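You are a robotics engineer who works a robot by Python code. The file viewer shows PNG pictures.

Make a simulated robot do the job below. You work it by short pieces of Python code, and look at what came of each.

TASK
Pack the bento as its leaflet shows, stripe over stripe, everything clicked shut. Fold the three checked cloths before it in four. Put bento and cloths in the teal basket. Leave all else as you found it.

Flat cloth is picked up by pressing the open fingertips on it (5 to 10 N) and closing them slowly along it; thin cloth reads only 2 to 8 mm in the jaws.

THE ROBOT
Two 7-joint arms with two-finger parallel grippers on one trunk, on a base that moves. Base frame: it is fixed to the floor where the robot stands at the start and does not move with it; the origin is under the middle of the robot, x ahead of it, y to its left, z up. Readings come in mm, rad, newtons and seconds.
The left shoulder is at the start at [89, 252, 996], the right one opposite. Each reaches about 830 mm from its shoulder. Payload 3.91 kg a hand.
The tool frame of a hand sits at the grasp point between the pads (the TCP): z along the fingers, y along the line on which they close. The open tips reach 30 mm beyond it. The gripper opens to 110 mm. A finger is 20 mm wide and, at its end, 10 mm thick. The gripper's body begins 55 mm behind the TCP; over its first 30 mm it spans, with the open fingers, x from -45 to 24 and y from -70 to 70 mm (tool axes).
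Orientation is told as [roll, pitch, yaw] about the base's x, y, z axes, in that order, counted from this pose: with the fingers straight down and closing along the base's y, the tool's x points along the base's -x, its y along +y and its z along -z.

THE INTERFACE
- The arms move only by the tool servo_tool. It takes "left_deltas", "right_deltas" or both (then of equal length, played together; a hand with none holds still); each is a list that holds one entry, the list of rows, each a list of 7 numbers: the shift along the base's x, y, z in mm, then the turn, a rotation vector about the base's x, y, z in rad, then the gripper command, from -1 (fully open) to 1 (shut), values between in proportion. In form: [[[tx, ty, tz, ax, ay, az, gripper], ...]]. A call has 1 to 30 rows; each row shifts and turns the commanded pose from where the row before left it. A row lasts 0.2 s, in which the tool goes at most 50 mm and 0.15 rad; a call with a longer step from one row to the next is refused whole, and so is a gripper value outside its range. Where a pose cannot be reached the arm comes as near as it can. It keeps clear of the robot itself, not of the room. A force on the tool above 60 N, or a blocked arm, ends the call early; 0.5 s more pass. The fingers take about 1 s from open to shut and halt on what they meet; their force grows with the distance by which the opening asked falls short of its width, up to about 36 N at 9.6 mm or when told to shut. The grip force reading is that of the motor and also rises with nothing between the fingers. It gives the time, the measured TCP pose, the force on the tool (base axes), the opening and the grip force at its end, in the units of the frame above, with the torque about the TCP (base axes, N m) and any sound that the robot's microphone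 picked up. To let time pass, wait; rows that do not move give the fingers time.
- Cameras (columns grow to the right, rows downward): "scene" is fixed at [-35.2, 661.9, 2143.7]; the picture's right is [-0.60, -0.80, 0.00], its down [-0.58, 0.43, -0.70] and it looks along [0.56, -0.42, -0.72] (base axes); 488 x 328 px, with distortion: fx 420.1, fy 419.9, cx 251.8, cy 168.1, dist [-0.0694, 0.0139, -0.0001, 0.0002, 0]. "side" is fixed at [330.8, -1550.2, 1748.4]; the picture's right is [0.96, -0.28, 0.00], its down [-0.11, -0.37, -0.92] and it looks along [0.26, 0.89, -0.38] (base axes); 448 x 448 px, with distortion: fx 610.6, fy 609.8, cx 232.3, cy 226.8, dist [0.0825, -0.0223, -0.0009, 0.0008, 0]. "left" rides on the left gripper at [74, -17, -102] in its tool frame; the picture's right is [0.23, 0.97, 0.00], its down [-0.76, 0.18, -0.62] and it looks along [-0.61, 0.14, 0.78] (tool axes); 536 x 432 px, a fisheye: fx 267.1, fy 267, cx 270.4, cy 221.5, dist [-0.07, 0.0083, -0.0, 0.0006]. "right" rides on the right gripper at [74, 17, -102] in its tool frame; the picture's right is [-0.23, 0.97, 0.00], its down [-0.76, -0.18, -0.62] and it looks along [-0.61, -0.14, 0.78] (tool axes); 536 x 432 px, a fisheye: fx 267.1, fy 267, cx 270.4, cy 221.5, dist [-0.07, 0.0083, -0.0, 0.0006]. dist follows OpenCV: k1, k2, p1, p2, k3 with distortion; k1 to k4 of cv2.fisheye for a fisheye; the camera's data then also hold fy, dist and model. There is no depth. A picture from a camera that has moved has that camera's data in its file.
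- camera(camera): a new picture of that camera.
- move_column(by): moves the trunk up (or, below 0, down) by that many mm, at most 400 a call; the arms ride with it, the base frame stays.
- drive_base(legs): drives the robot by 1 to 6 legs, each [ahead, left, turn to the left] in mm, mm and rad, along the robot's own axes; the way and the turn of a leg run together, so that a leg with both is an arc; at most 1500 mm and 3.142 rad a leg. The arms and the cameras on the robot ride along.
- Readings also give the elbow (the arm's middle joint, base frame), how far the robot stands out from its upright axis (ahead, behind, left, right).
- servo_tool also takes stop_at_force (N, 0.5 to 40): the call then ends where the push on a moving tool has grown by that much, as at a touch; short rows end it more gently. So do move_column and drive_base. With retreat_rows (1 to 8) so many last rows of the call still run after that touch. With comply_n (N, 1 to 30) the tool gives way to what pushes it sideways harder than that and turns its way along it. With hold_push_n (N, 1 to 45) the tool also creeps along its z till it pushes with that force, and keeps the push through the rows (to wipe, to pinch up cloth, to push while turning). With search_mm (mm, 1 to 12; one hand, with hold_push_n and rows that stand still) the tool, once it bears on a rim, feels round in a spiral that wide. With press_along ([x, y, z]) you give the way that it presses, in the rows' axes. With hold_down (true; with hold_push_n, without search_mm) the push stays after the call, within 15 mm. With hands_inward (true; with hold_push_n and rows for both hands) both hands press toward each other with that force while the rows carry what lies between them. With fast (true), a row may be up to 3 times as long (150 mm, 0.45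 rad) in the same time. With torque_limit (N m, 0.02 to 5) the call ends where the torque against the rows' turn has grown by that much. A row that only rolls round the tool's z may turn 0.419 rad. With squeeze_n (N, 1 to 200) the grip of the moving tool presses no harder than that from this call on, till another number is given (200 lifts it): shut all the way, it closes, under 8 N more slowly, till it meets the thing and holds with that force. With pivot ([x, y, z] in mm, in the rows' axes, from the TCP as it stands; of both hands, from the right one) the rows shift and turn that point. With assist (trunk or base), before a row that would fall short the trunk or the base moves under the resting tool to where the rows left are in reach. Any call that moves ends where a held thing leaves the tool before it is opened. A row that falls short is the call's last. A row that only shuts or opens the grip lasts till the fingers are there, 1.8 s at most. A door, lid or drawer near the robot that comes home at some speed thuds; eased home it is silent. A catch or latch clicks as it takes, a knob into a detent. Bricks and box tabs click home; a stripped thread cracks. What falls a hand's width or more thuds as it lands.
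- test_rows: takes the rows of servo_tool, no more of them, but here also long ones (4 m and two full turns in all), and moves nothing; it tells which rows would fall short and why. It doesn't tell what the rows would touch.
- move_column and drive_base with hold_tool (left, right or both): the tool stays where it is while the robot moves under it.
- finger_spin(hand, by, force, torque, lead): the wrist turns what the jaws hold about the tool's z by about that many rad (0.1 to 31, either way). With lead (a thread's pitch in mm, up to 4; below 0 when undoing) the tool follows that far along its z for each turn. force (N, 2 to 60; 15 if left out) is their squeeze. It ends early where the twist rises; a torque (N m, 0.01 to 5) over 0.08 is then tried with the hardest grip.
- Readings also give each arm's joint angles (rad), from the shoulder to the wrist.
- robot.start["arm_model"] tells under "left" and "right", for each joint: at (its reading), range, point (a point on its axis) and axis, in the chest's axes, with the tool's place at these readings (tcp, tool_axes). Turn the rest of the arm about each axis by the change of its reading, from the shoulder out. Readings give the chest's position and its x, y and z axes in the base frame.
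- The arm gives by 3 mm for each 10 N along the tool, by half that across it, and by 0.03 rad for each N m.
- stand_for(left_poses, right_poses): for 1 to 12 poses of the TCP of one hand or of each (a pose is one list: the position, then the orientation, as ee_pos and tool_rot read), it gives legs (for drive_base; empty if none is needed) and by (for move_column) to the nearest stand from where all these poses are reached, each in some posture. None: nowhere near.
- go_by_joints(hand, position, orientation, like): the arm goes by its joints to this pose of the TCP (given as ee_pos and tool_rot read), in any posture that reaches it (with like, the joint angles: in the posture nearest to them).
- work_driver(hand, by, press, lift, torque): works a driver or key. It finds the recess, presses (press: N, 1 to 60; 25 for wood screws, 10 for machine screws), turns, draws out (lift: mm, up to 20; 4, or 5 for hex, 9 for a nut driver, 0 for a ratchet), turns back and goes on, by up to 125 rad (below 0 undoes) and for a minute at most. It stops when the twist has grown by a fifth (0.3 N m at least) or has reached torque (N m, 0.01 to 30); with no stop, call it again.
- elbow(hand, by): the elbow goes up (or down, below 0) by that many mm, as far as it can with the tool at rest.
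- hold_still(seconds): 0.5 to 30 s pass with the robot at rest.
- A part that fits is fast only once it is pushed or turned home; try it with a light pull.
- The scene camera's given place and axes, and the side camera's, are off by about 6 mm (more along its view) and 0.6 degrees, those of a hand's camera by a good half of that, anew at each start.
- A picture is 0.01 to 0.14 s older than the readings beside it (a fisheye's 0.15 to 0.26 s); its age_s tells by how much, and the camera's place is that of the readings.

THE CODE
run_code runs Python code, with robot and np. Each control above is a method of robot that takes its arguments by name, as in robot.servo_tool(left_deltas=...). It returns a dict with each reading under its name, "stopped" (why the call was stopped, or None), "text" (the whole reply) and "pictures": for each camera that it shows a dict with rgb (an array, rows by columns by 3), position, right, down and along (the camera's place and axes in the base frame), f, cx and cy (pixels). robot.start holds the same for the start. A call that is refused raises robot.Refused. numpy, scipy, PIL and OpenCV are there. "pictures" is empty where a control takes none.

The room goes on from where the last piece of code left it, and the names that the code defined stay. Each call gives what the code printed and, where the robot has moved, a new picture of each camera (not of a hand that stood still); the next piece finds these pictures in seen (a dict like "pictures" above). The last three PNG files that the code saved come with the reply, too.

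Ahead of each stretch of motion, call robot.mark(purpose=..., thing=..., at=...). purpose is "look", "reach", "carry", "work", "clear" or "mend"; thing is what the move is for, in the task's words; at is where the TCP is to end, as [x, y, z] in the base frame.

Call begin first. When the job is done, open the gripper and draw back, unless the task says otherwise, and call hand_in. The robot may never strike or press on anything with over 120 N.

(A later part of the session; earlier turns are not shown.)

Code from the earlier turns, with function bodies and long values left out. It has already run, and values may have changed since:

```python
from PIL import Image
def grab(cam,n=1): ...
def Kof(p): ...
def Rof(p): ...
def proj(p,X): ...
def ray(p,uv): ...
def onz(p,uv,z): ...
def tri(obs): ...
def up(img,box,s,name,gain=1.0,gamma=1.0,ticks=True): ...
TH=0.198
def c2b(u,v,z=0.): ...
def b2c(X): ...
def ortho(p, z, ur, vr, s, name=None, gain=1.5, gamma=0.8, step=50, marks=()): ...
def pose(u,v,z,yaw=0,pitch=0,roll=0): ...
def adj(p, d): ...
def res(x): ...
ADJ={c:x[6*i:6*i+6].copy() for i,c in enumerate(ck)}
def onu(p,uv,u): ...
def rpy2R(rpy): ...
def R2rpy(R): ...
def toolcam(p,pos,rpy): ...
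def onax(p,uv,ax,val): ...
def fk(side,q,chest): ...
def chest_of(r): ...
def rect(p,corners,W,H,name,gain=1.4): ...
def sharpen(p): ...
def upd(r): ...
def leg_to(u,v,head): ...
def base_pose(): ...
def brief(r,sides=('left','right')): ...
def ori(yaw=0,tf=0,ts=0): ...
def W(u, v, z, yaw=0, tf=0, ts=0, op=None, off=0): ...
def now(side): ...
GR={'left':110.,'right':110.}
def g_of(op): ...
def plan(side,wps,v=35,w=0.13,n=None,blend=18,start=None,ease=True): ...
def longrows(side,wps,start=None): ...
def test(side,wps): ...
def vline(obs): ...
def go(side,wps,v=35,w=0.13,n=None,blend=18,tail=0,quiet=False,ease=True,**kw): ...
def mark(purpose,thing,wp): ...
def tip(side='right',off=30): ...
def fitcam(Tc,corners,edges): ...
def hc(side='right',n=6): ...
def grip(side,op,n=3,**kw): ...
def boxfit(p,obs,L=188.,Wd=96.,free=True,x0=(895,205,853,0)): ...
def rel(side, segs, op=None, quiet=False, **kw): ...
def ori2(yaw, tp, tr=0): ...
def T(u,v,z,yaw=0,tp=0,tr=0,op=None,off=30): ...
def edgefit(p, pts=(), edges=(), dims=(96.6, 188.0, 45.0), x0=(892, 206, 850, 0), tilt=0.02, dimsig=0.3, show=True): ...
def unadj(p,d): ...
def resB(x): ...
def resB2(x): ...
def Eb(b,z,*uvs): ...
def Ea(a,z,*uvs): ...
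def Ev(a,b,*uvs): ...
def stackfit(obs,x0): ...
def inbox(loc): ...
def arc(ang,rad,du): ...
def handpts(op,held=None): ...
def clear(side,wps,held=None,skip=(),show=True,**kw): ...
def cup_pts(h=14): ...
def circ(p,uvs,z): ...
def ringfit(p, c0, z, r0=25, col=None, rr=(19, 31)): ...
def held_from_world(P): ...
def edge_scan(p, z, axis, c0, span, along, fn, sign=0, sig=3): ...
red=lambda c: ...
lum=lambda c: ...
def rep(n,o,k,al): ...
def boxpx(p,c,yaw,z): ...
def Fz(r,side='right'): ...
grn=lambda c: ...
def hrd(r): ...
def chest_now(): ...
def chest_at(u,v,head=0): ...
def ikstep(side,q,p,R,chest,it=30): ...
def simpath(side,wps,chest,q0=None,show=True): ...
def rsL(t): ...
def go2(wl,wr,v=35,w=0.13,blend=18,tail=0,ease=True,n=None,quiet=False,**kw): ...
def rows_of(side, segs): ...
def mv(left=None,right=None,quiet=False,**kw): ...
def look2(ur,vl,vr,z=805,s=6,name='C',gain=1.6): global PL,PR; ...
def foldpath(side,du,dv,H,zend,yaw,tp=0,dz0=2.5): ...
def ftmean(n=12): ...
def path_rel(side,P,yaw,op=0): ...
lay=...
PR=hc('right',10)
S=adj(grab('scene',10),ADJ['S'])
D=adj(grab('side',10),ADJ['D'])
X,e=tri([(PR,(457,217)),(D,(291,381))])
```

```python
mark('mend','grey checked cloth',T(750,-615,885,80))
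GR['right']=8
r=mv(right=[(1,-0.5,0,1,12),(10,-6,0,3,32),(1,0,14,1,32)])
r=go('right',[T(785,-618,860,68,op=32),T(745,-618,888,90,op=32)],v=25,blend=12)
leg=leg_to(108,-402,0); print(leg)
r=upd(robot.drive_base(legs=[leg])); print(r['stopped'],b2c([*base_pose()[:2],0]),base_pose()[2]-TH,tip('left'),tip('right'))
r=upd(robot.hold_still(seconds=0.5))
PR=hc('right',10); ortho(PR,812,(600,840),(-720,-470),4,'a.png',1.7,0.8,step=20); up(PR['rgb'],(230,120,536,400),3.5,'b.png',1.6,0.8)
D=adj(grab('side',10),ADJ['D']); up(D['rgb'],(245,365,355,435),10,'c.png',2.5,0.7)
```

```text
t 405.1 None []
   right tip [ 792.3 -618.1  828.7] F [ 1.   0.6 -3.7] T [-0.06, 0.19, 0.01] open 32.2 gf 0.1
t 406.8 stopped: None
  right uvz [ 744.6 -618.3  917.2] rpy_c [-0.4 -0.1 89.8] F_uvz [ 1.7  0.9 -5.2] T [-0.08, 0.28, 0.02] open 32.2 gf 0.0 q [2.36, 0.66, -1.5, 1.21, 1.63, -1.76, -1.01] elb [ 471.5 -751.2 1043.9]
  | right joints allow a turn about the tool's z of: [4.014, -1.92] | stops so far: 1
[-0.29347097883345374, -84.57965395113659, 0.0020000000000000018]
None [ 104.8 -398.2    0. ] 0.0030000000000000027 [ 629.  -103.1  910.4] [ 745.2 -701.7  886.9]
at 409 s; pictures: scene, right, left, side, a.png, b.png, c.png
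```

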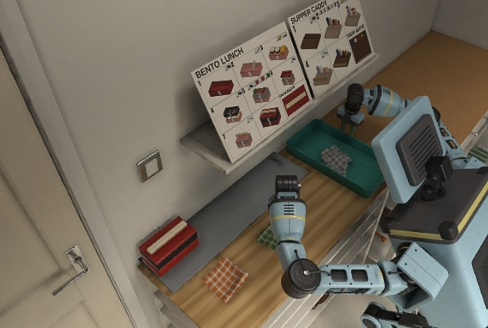

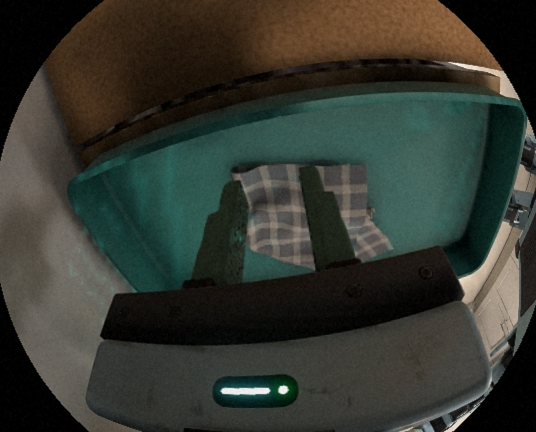

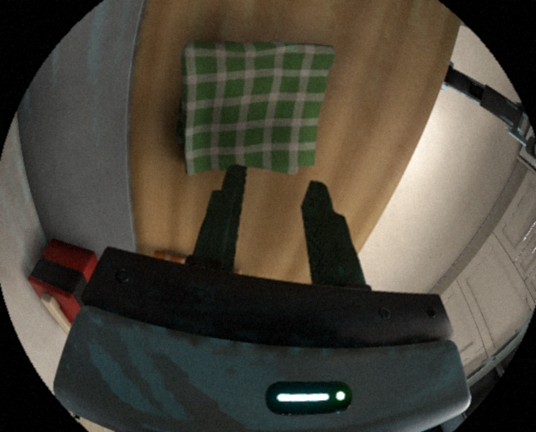

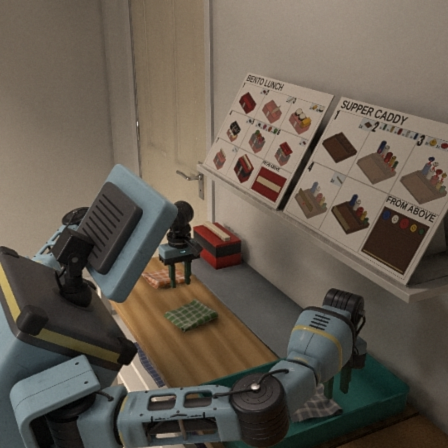

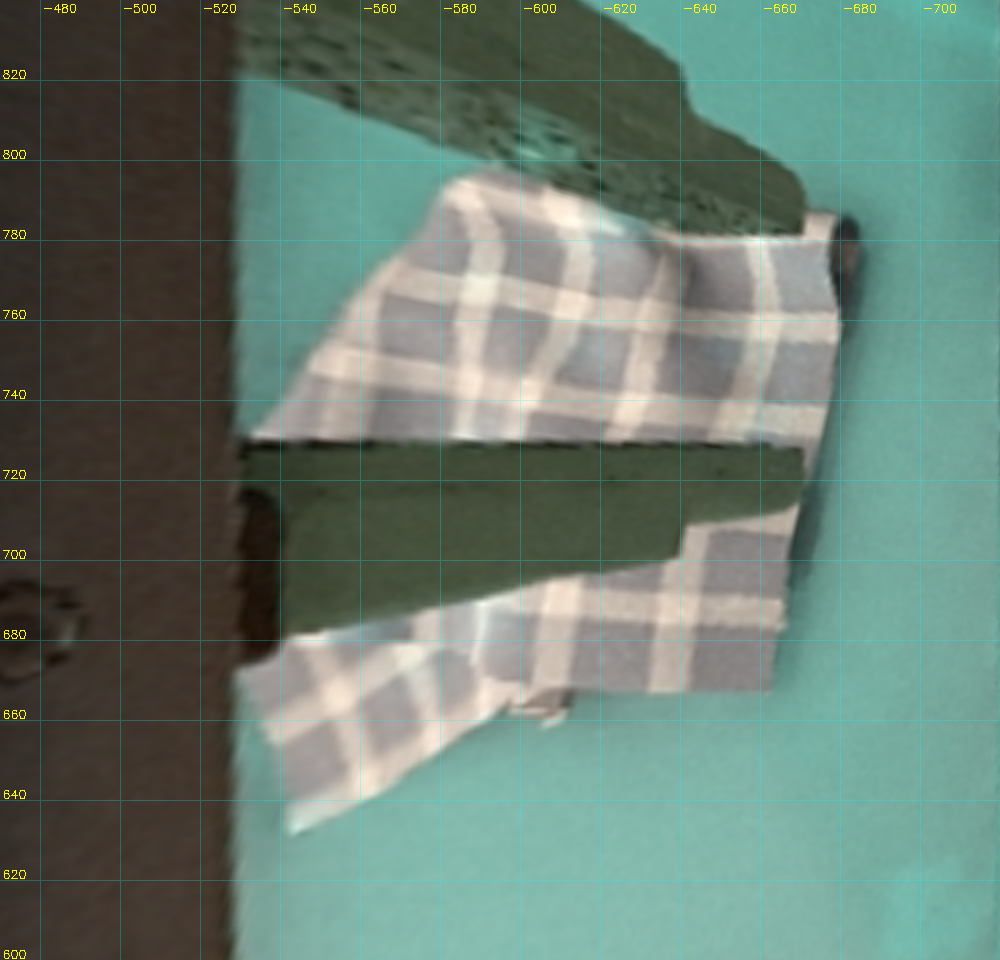

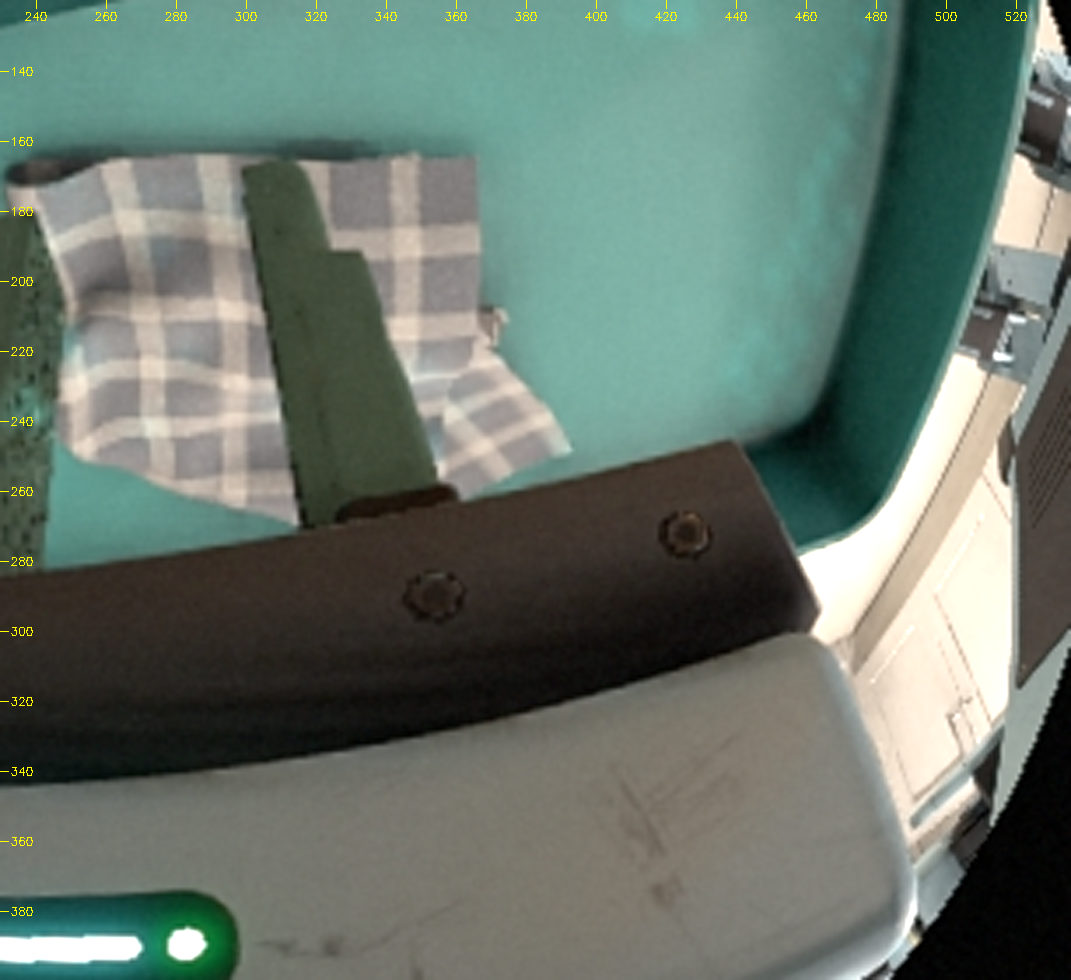

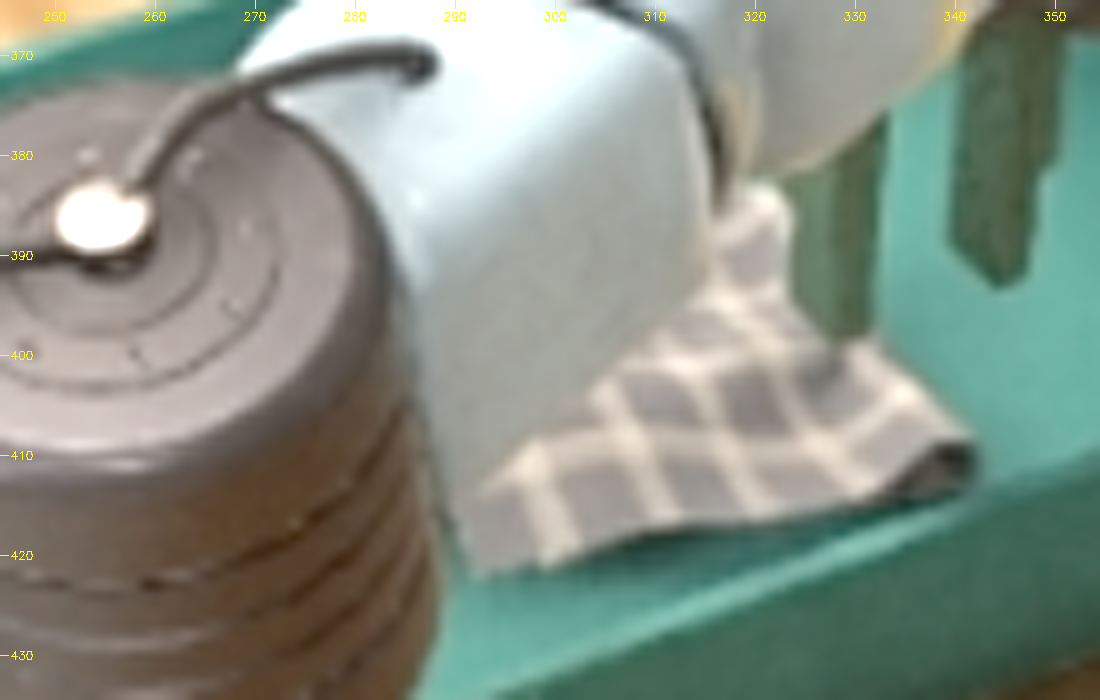

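```python
wl=[T(640,-380,905,160,op=28),T(650,-545,895,200,op=28),T(652,-554,842,202,op=28)]
print(test('left',wl)); clear('left',wl)
mark('mend','grey checked cloth',wl[-1])
r=go('left',wl,v=35,w=0.13,blend=25,tail=2)
PL=hc('left',8); PR=hc('right',8)
a=ortho(PL,820,(610,720),(-630,-500),6,None,1.7,0.8,step=10,marks=[tip('left')[:2]]); b=ortho(PR,815,(610,720),(-630,-500),6,None,1.7,0.8,step=10)
Image.fromarray(np.hstack([a,b])).save('a.png'); up(PL['rgb'],(130,60,430,300),3.5,'b.png',1.6,0.8)
```

```text
left hand would fall short: row 2, 3 (row 2: the arm would meet the robot's body; short by 43.0 mm and 0.175 rad; no clear posture reaches the last pose from here; it does with the base 100.0 mm ahead and 0.0 to the left; it does with the tool turned by [-0.052, -0.262, 0.0] rad about the base axes; with assist the robot looks for a place from which the rows are in reach)
clearance {'bkL': 21.8}
t 412.4 stopped: None
  left uvz [ 647.  -503.4  927.2] rpy_c [  -0.1   -0.2 -169.9] F_uvz [-0.6  0.6  1.1] T [-0.1, -0.07, 0.0] open 28.6 gf 0.0 q [2.52, -0.16, -1.67, 1.03, -1.22, 1.61, 1.35] elb [ 504.2 -231.6 1095.1]
  | left hand out of reach, approached as far as the arm can: row 15 (row 15: the arm would meet the robot's body; short by 26.0 mm and 0.105 rad) | left joints allow a turn about the tool's z of: [4.363, -0.698] | stops so far: 1
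at 412 s; pictures: scene, left, side, a.png, b.png
```

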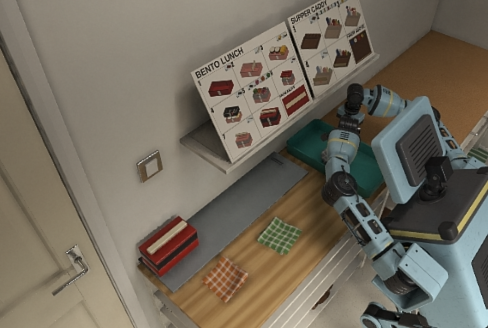

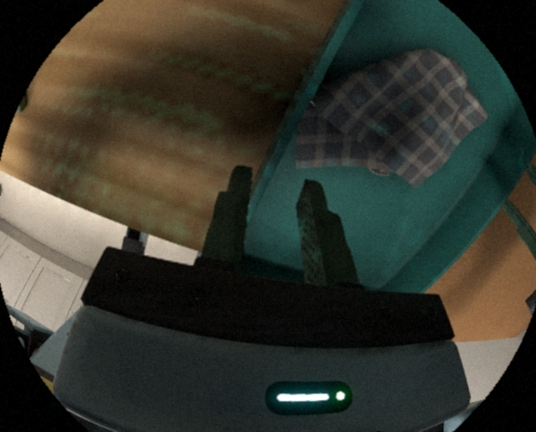

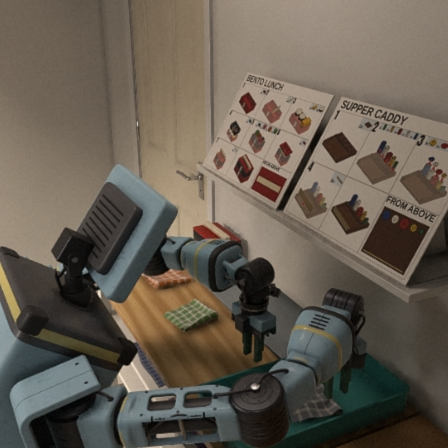

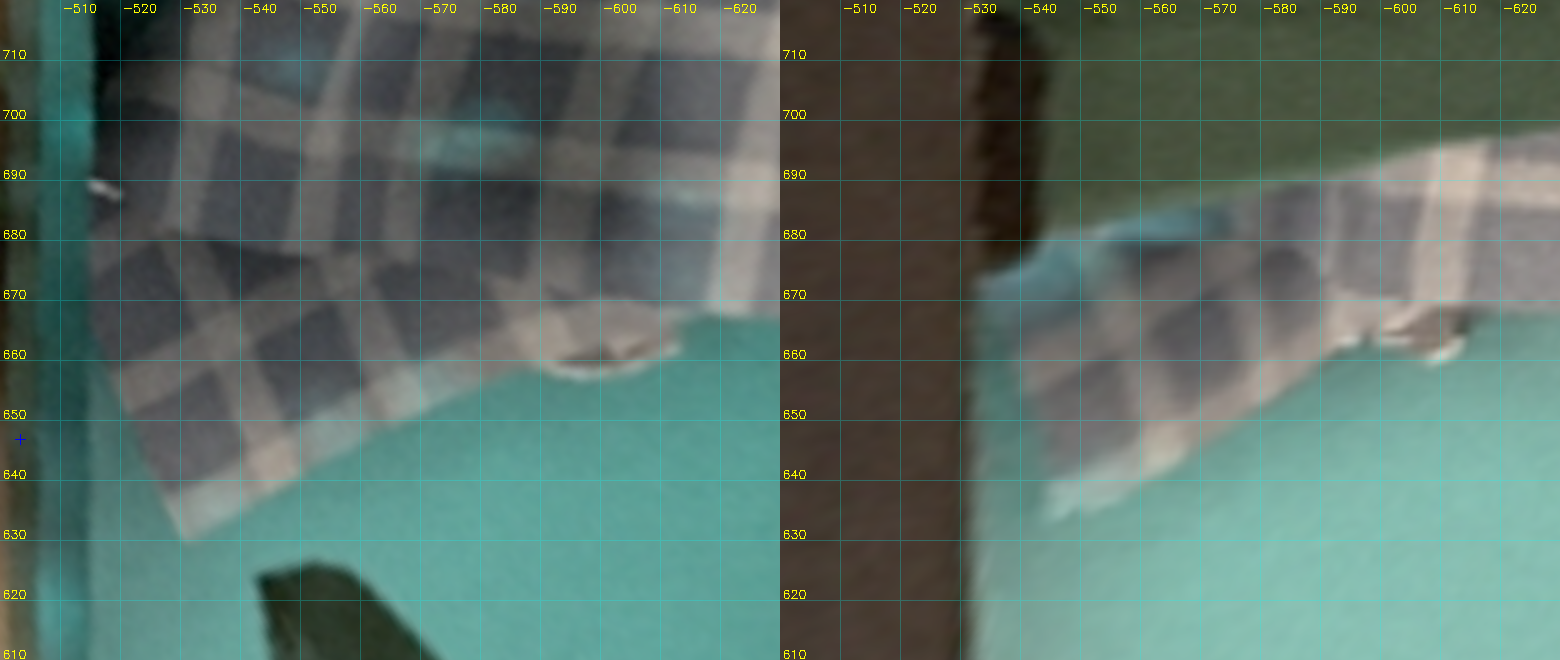

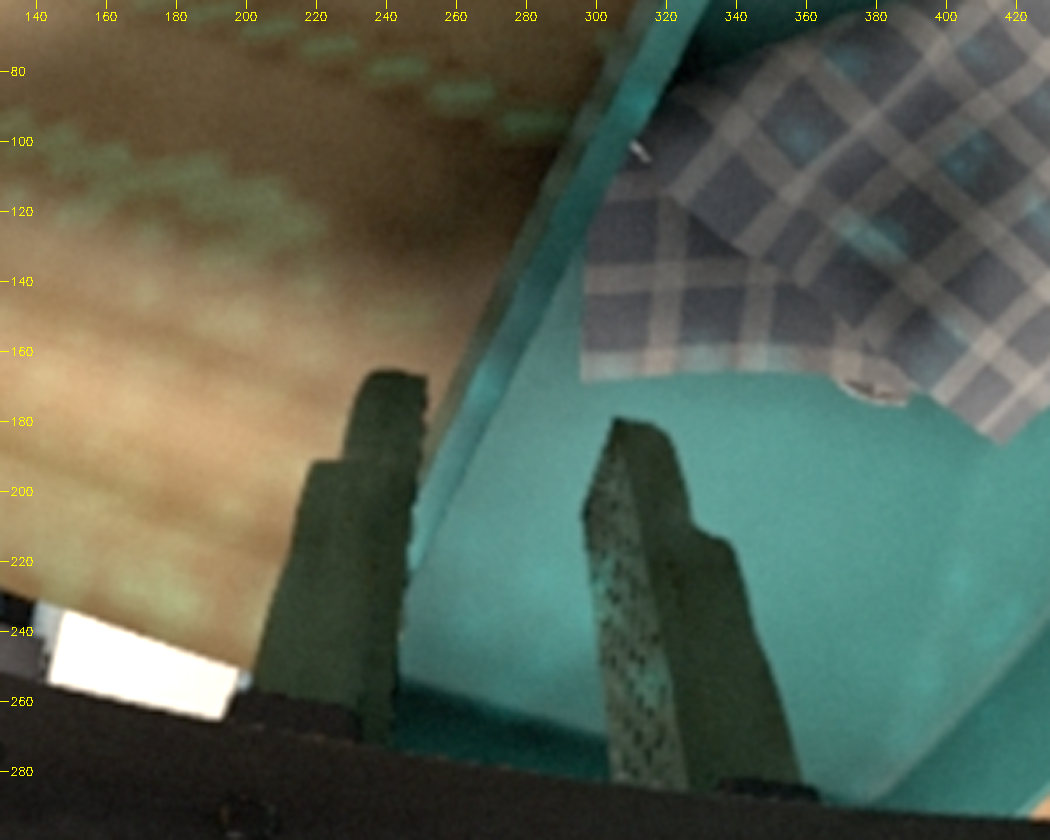

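```python
def ok(side,wps):
    t=test(side,wps); 
    if 'every row is in reach' not in t: print(side,t); return False
    return True
mark('mend','grey checked cloth',T(645,-543,830,204))
r=upd(robot.drive_base(legs=[[0,-55,0]])); print(r['stopped'],b2c([*base_pose()[:2],0]),base_pose()[2]-TH,tip('left'),tip('right'))
wl=[T(645,-547,865,200,op=28),T(645,-544,832,205,op=28)]
if ok('left',wl) and clear('left',wl)>5:
    r=go('left',wl,v=25,w=0.1,blend=10,tail=2)
    PL=hc('left',8)
    ortho(PL,811,(600,710),(-620,-490),8,'a.png',1.9,0.75,step=10,marks=[tip('left')[:2]]); up(PL['rgb'],(130,60,430,300),3.5,'b.png',1.6,0.8)
```

```text
None [ 107.4 -454.1    0. ] 0.005999999999999978 [ 647.3 -557.3  897.1] [ 745.7 -755.6  887.1]
clearance {'bkL': 11.6}
t 415.4 stopped: None
  left uvz [ 645.2 -543.7  862.4] rpy_c [   0.    -0.2 -154.9] F_uvz [-0.2  0.7  1.2] T [-0.11, -0.03, 0.0] open 28.6 gf 0.1 q [2.44, -0.09, -1.74, 1.17, -1.27, 1.49, 1.67] elb [ 516.  -264.6 1069. ]
  | left joints allow a turn about the tool's z of: [4.712, -1.396] | stops so far: 1
at 415 s; pictures: scene, right, left, side, a.png, b.png
```

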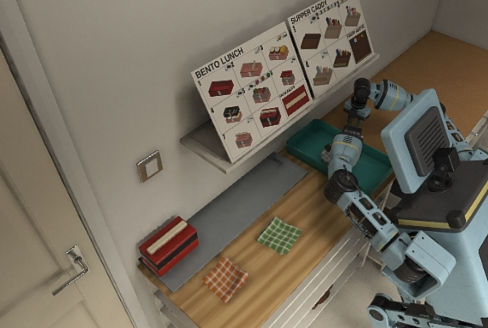

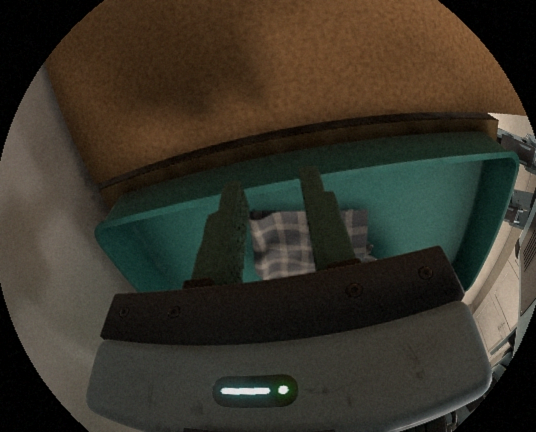

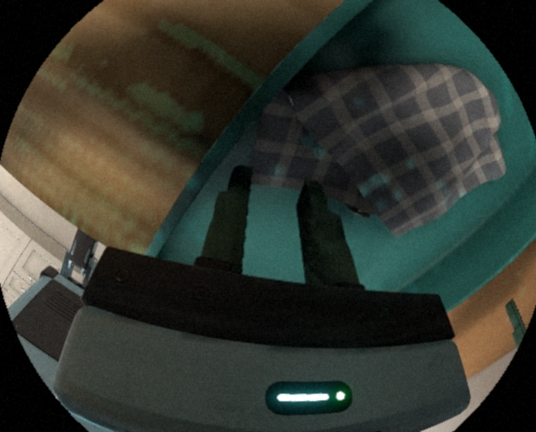

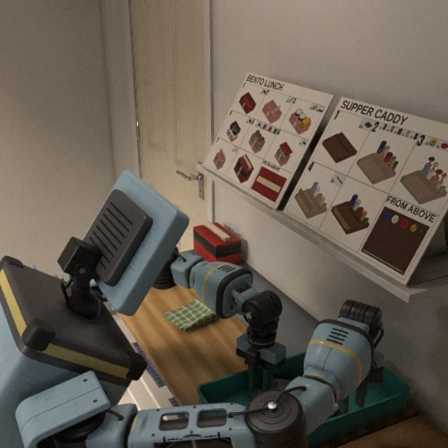

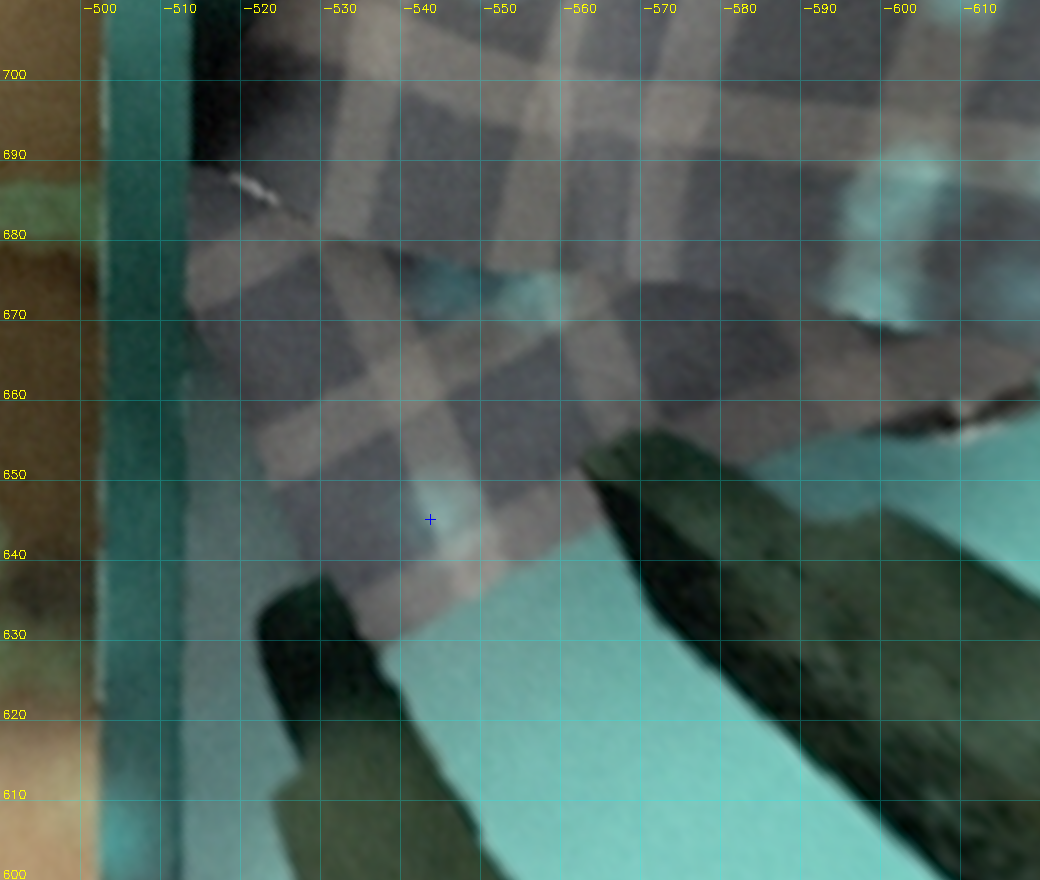

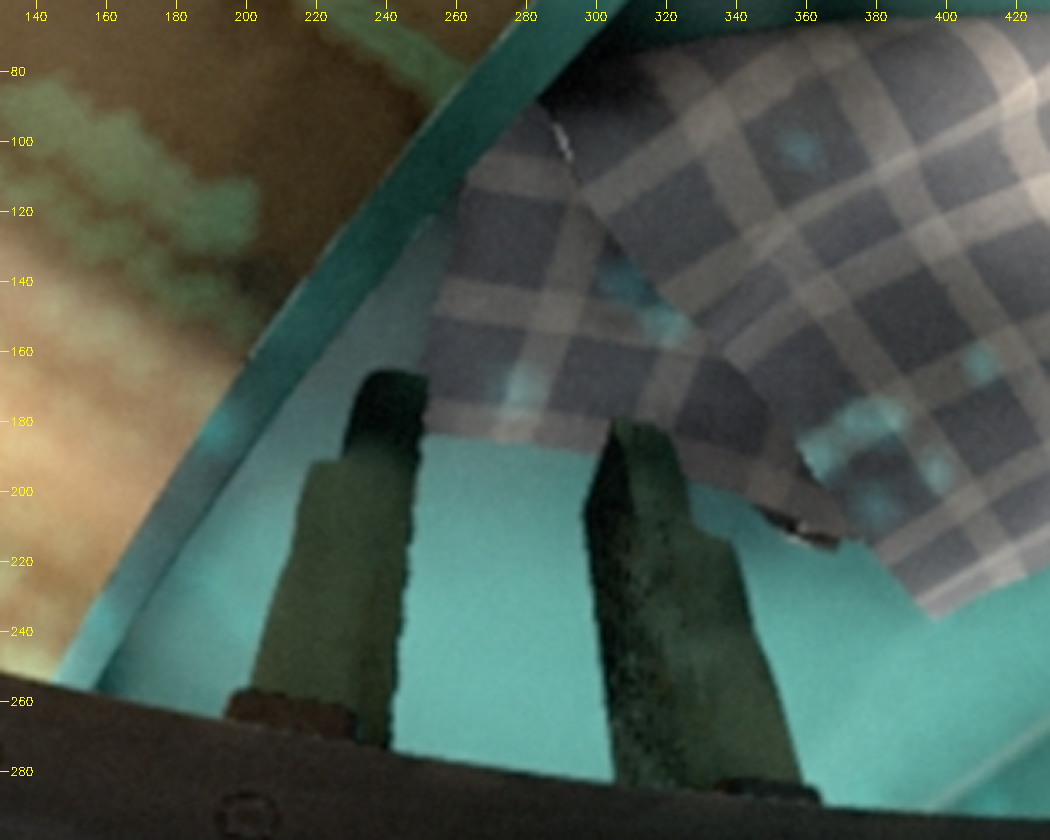

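```python
mark('mend','grey checked cloth',T(647,-547,809,205))
r=mv(left=[(2,-3.3,-14,2,None),(0,0,-14,6,None)],stop_at_force=3)
if r['stopped'] and tip('left')[2]<815:
    r=mv(left=[(0,0,0,3,None),(0,0,0,8,0),(0,0,0,2,0)],hold_push_n=7)
    PL=hc('left',8); up(PL['rgb'],(170,60,430,280),4,'b.png',2.2,0.7)
```

```text
t 417.6 stopped in row 8 (left hand): the force on the tool changed by as much as was asked; the commanded pose now lies on the row's line, as far along as the tool got []
   left tip [ 647.  -547.1  810.3] F [ 0.2 -0.2  0.7] T [0.02, -0.0, 0.0] open 28.6 gf 0.1
t 425.9 None []
   left tip [ 647.2 -547.4  809.8] F [-1.3 -0.4  5.7] T [0.02, -0.02, -0.01] open 1.8 gf 15.0
at 426 s; pictures: scene, left, side, b.png
```

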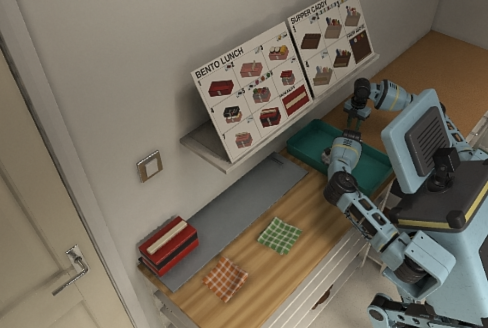

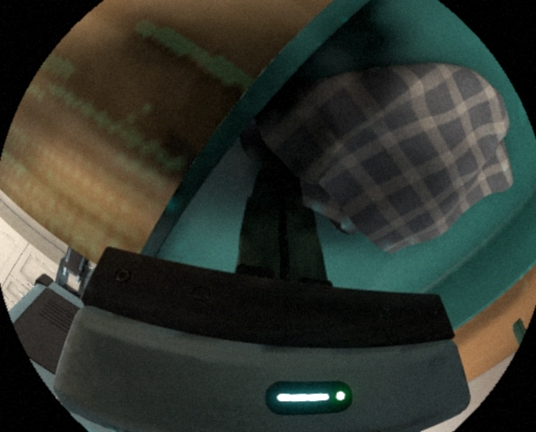

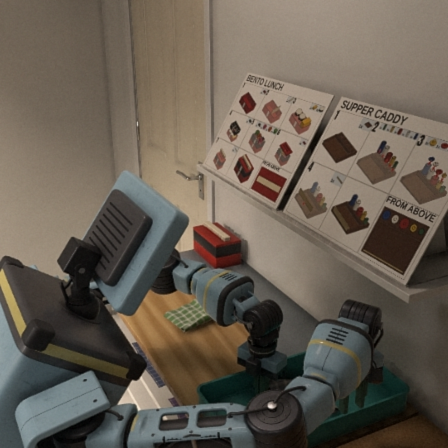

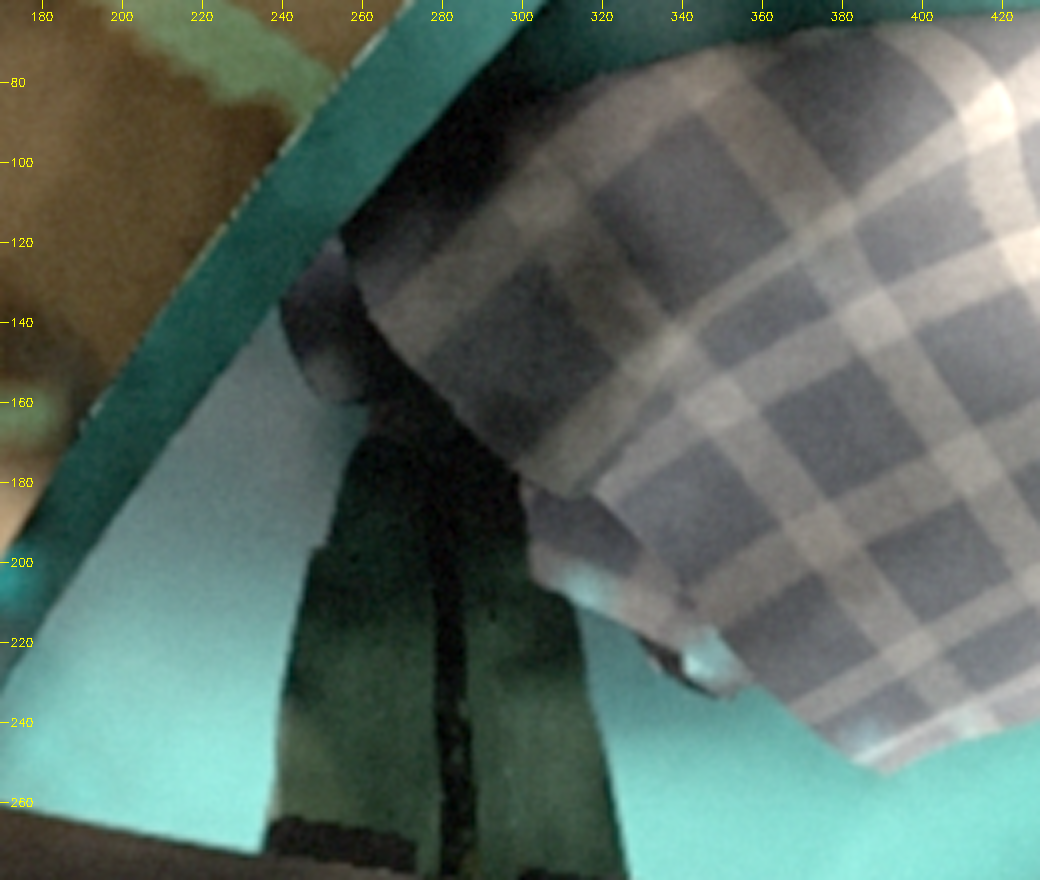

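```python
wl=[T(645,-547,835,200,op=0),T(636,-535,878,165,op=0),T(640,-478,888,110,op=0)]
if ok('left',wl) and clear('left',wl)>3:
    mark('mend','grey checked cloth',wl[-1])
    r=go('left',wl,v=20,w=0.13,blend=15,tail=2)
    PL=hc('left',8); PR=hc('right',8); up(PL['rgb'],(100,0,460,300),3,'b.png',2.0,0.7)
    ortho(PR,812,(600,840),(-720,-470),4,'a.png',1.7,0.8,step=20)
    S=adj(grab('scene',10),ADJ['S']); up(S['rgb'],(300,120,380,200),12,'c.png',1.8,0.8)
```

```text
clearance {'counter': 11.3, 'bkL': 22.9}
t 429.3 stopped: None
  left uvz [ 639.5 -477.7  914.7] rpy_c [  0.   -0.1 110.1] F_uvz [ 0.  -0.8 -0.9] T [0.1, -0.0, 0.02] open 1.8 gf 14.4 q [2.44, 0.12, -1.57, 1.37, -1.35, 1.65, 0.04] elb [ 519.9 -195.  1074.9]
  | left joints allow a turn about the tool's z of: [2.967, -3.316] | stops so far: 1
at 429 s; pictures: scene, left, side, b.png, a.png, c.png
```

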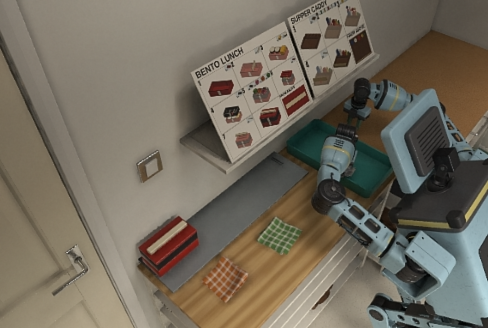

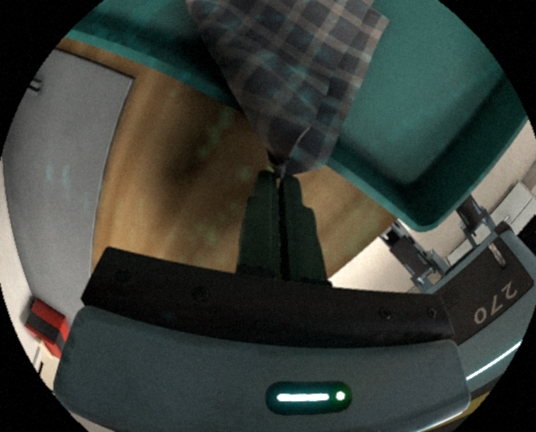

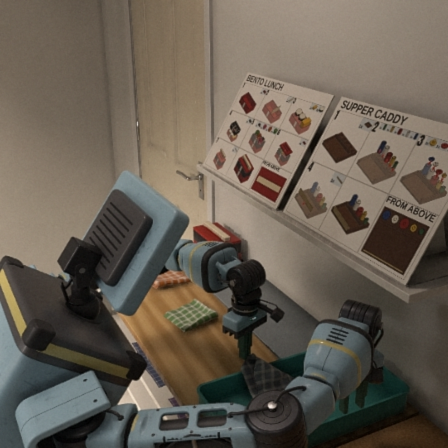

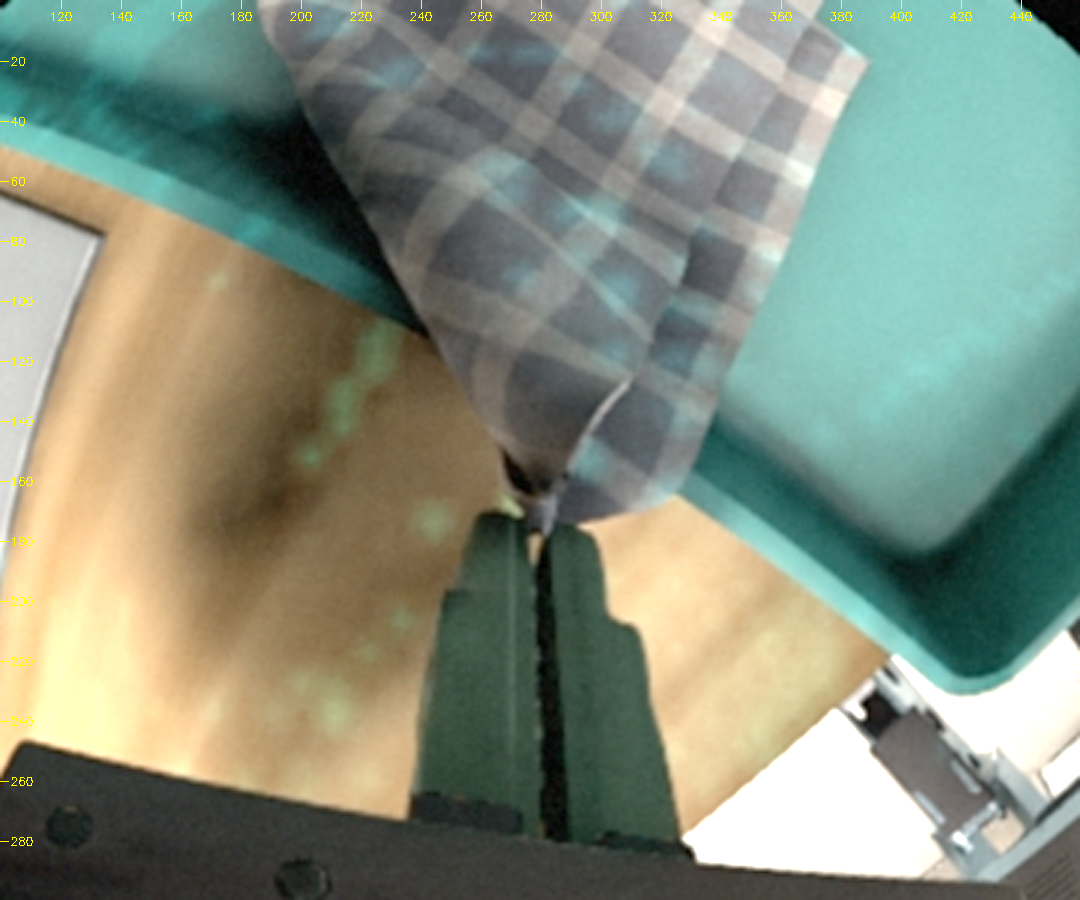

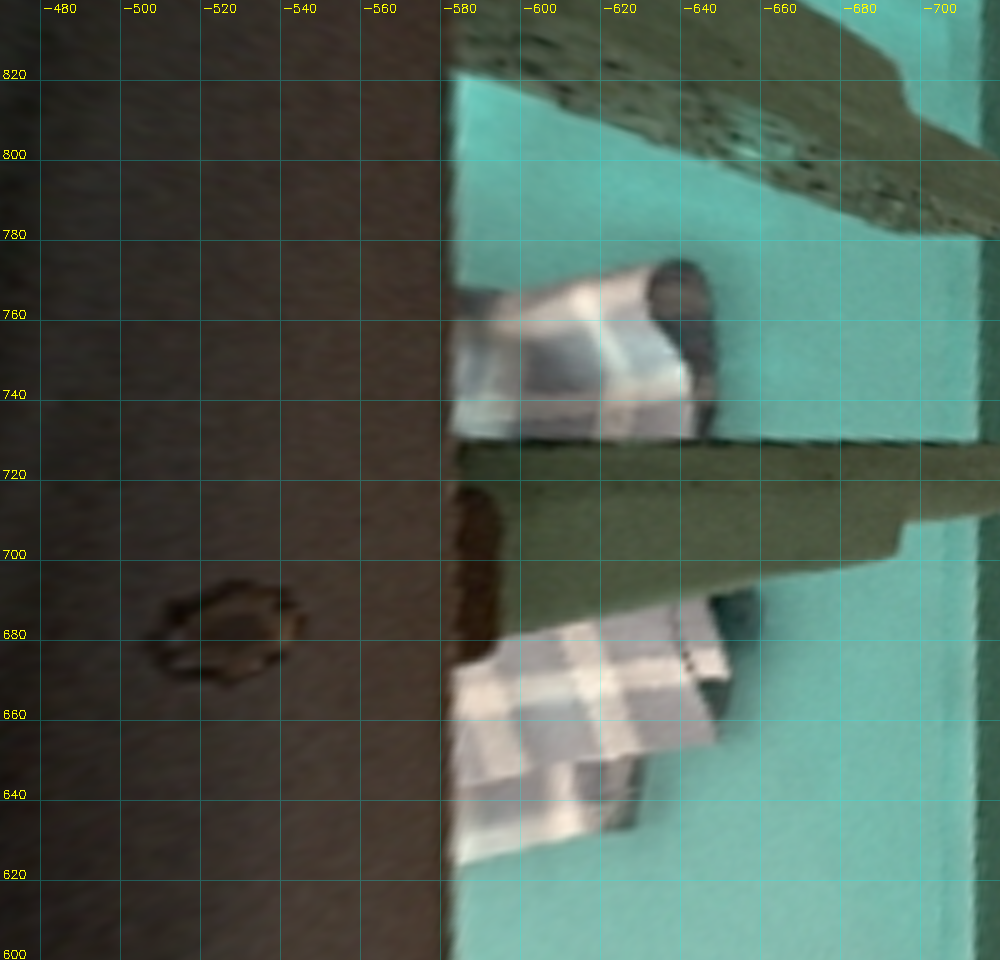

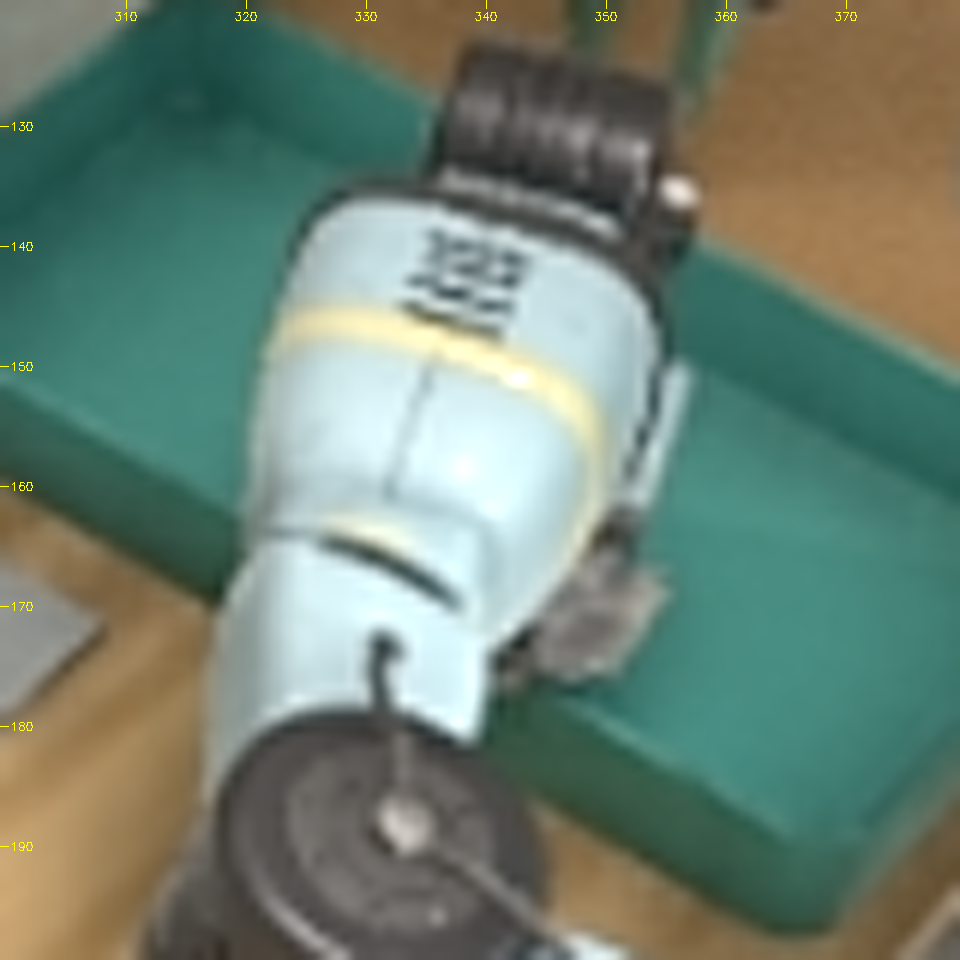

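```python
wr=[T(700,-700,885,95,op=28),T(672,-662,868,100,op=28),T(671,-650,845,100,op=28)]
if ok('right',wr) and clear('right',wr)>5:
    mark('mend','grey checked cloth',wr[-1])
    r=go('right',wr,v=25,w=0.1,blend=15,tail=2)
    PR2=hc('right',8); up(PR2['rgb'],(160,80,420,300),4,'b.png',1.8,0.75)
    ortho(PR2,815,(610,740),(-690,-560),7,'a.png',1.7,0.8,step=10,marks=[tip()[:2]])
    D=adj(grab('side',10),ADJ['D']); up(D['rgb'],(235,345,355,440),9,'c.png',2.5,0.7)
```

```text
clearance {}
t 431.4 stopped: None
  right uvz [ 671.  -650.1  875.1] rpy_c [ -0.1  -0.1 100.2] F_uvz [ 1.9  0.6 -5.2] T [-0.06, 0.31, 0.02] open 29.1 gf 0.1 q [2.26, 0.66, -1.48, 1.63, 1.63, -1.7, -0.77] elb [ 477.  -887.2 1023.9]
  | right joints allow a turn about the tool's z of: [3.665, -2.094] | stops so far: 1
at 431 s; pictures: scene, right, side, b.png, a.png, c.png
```

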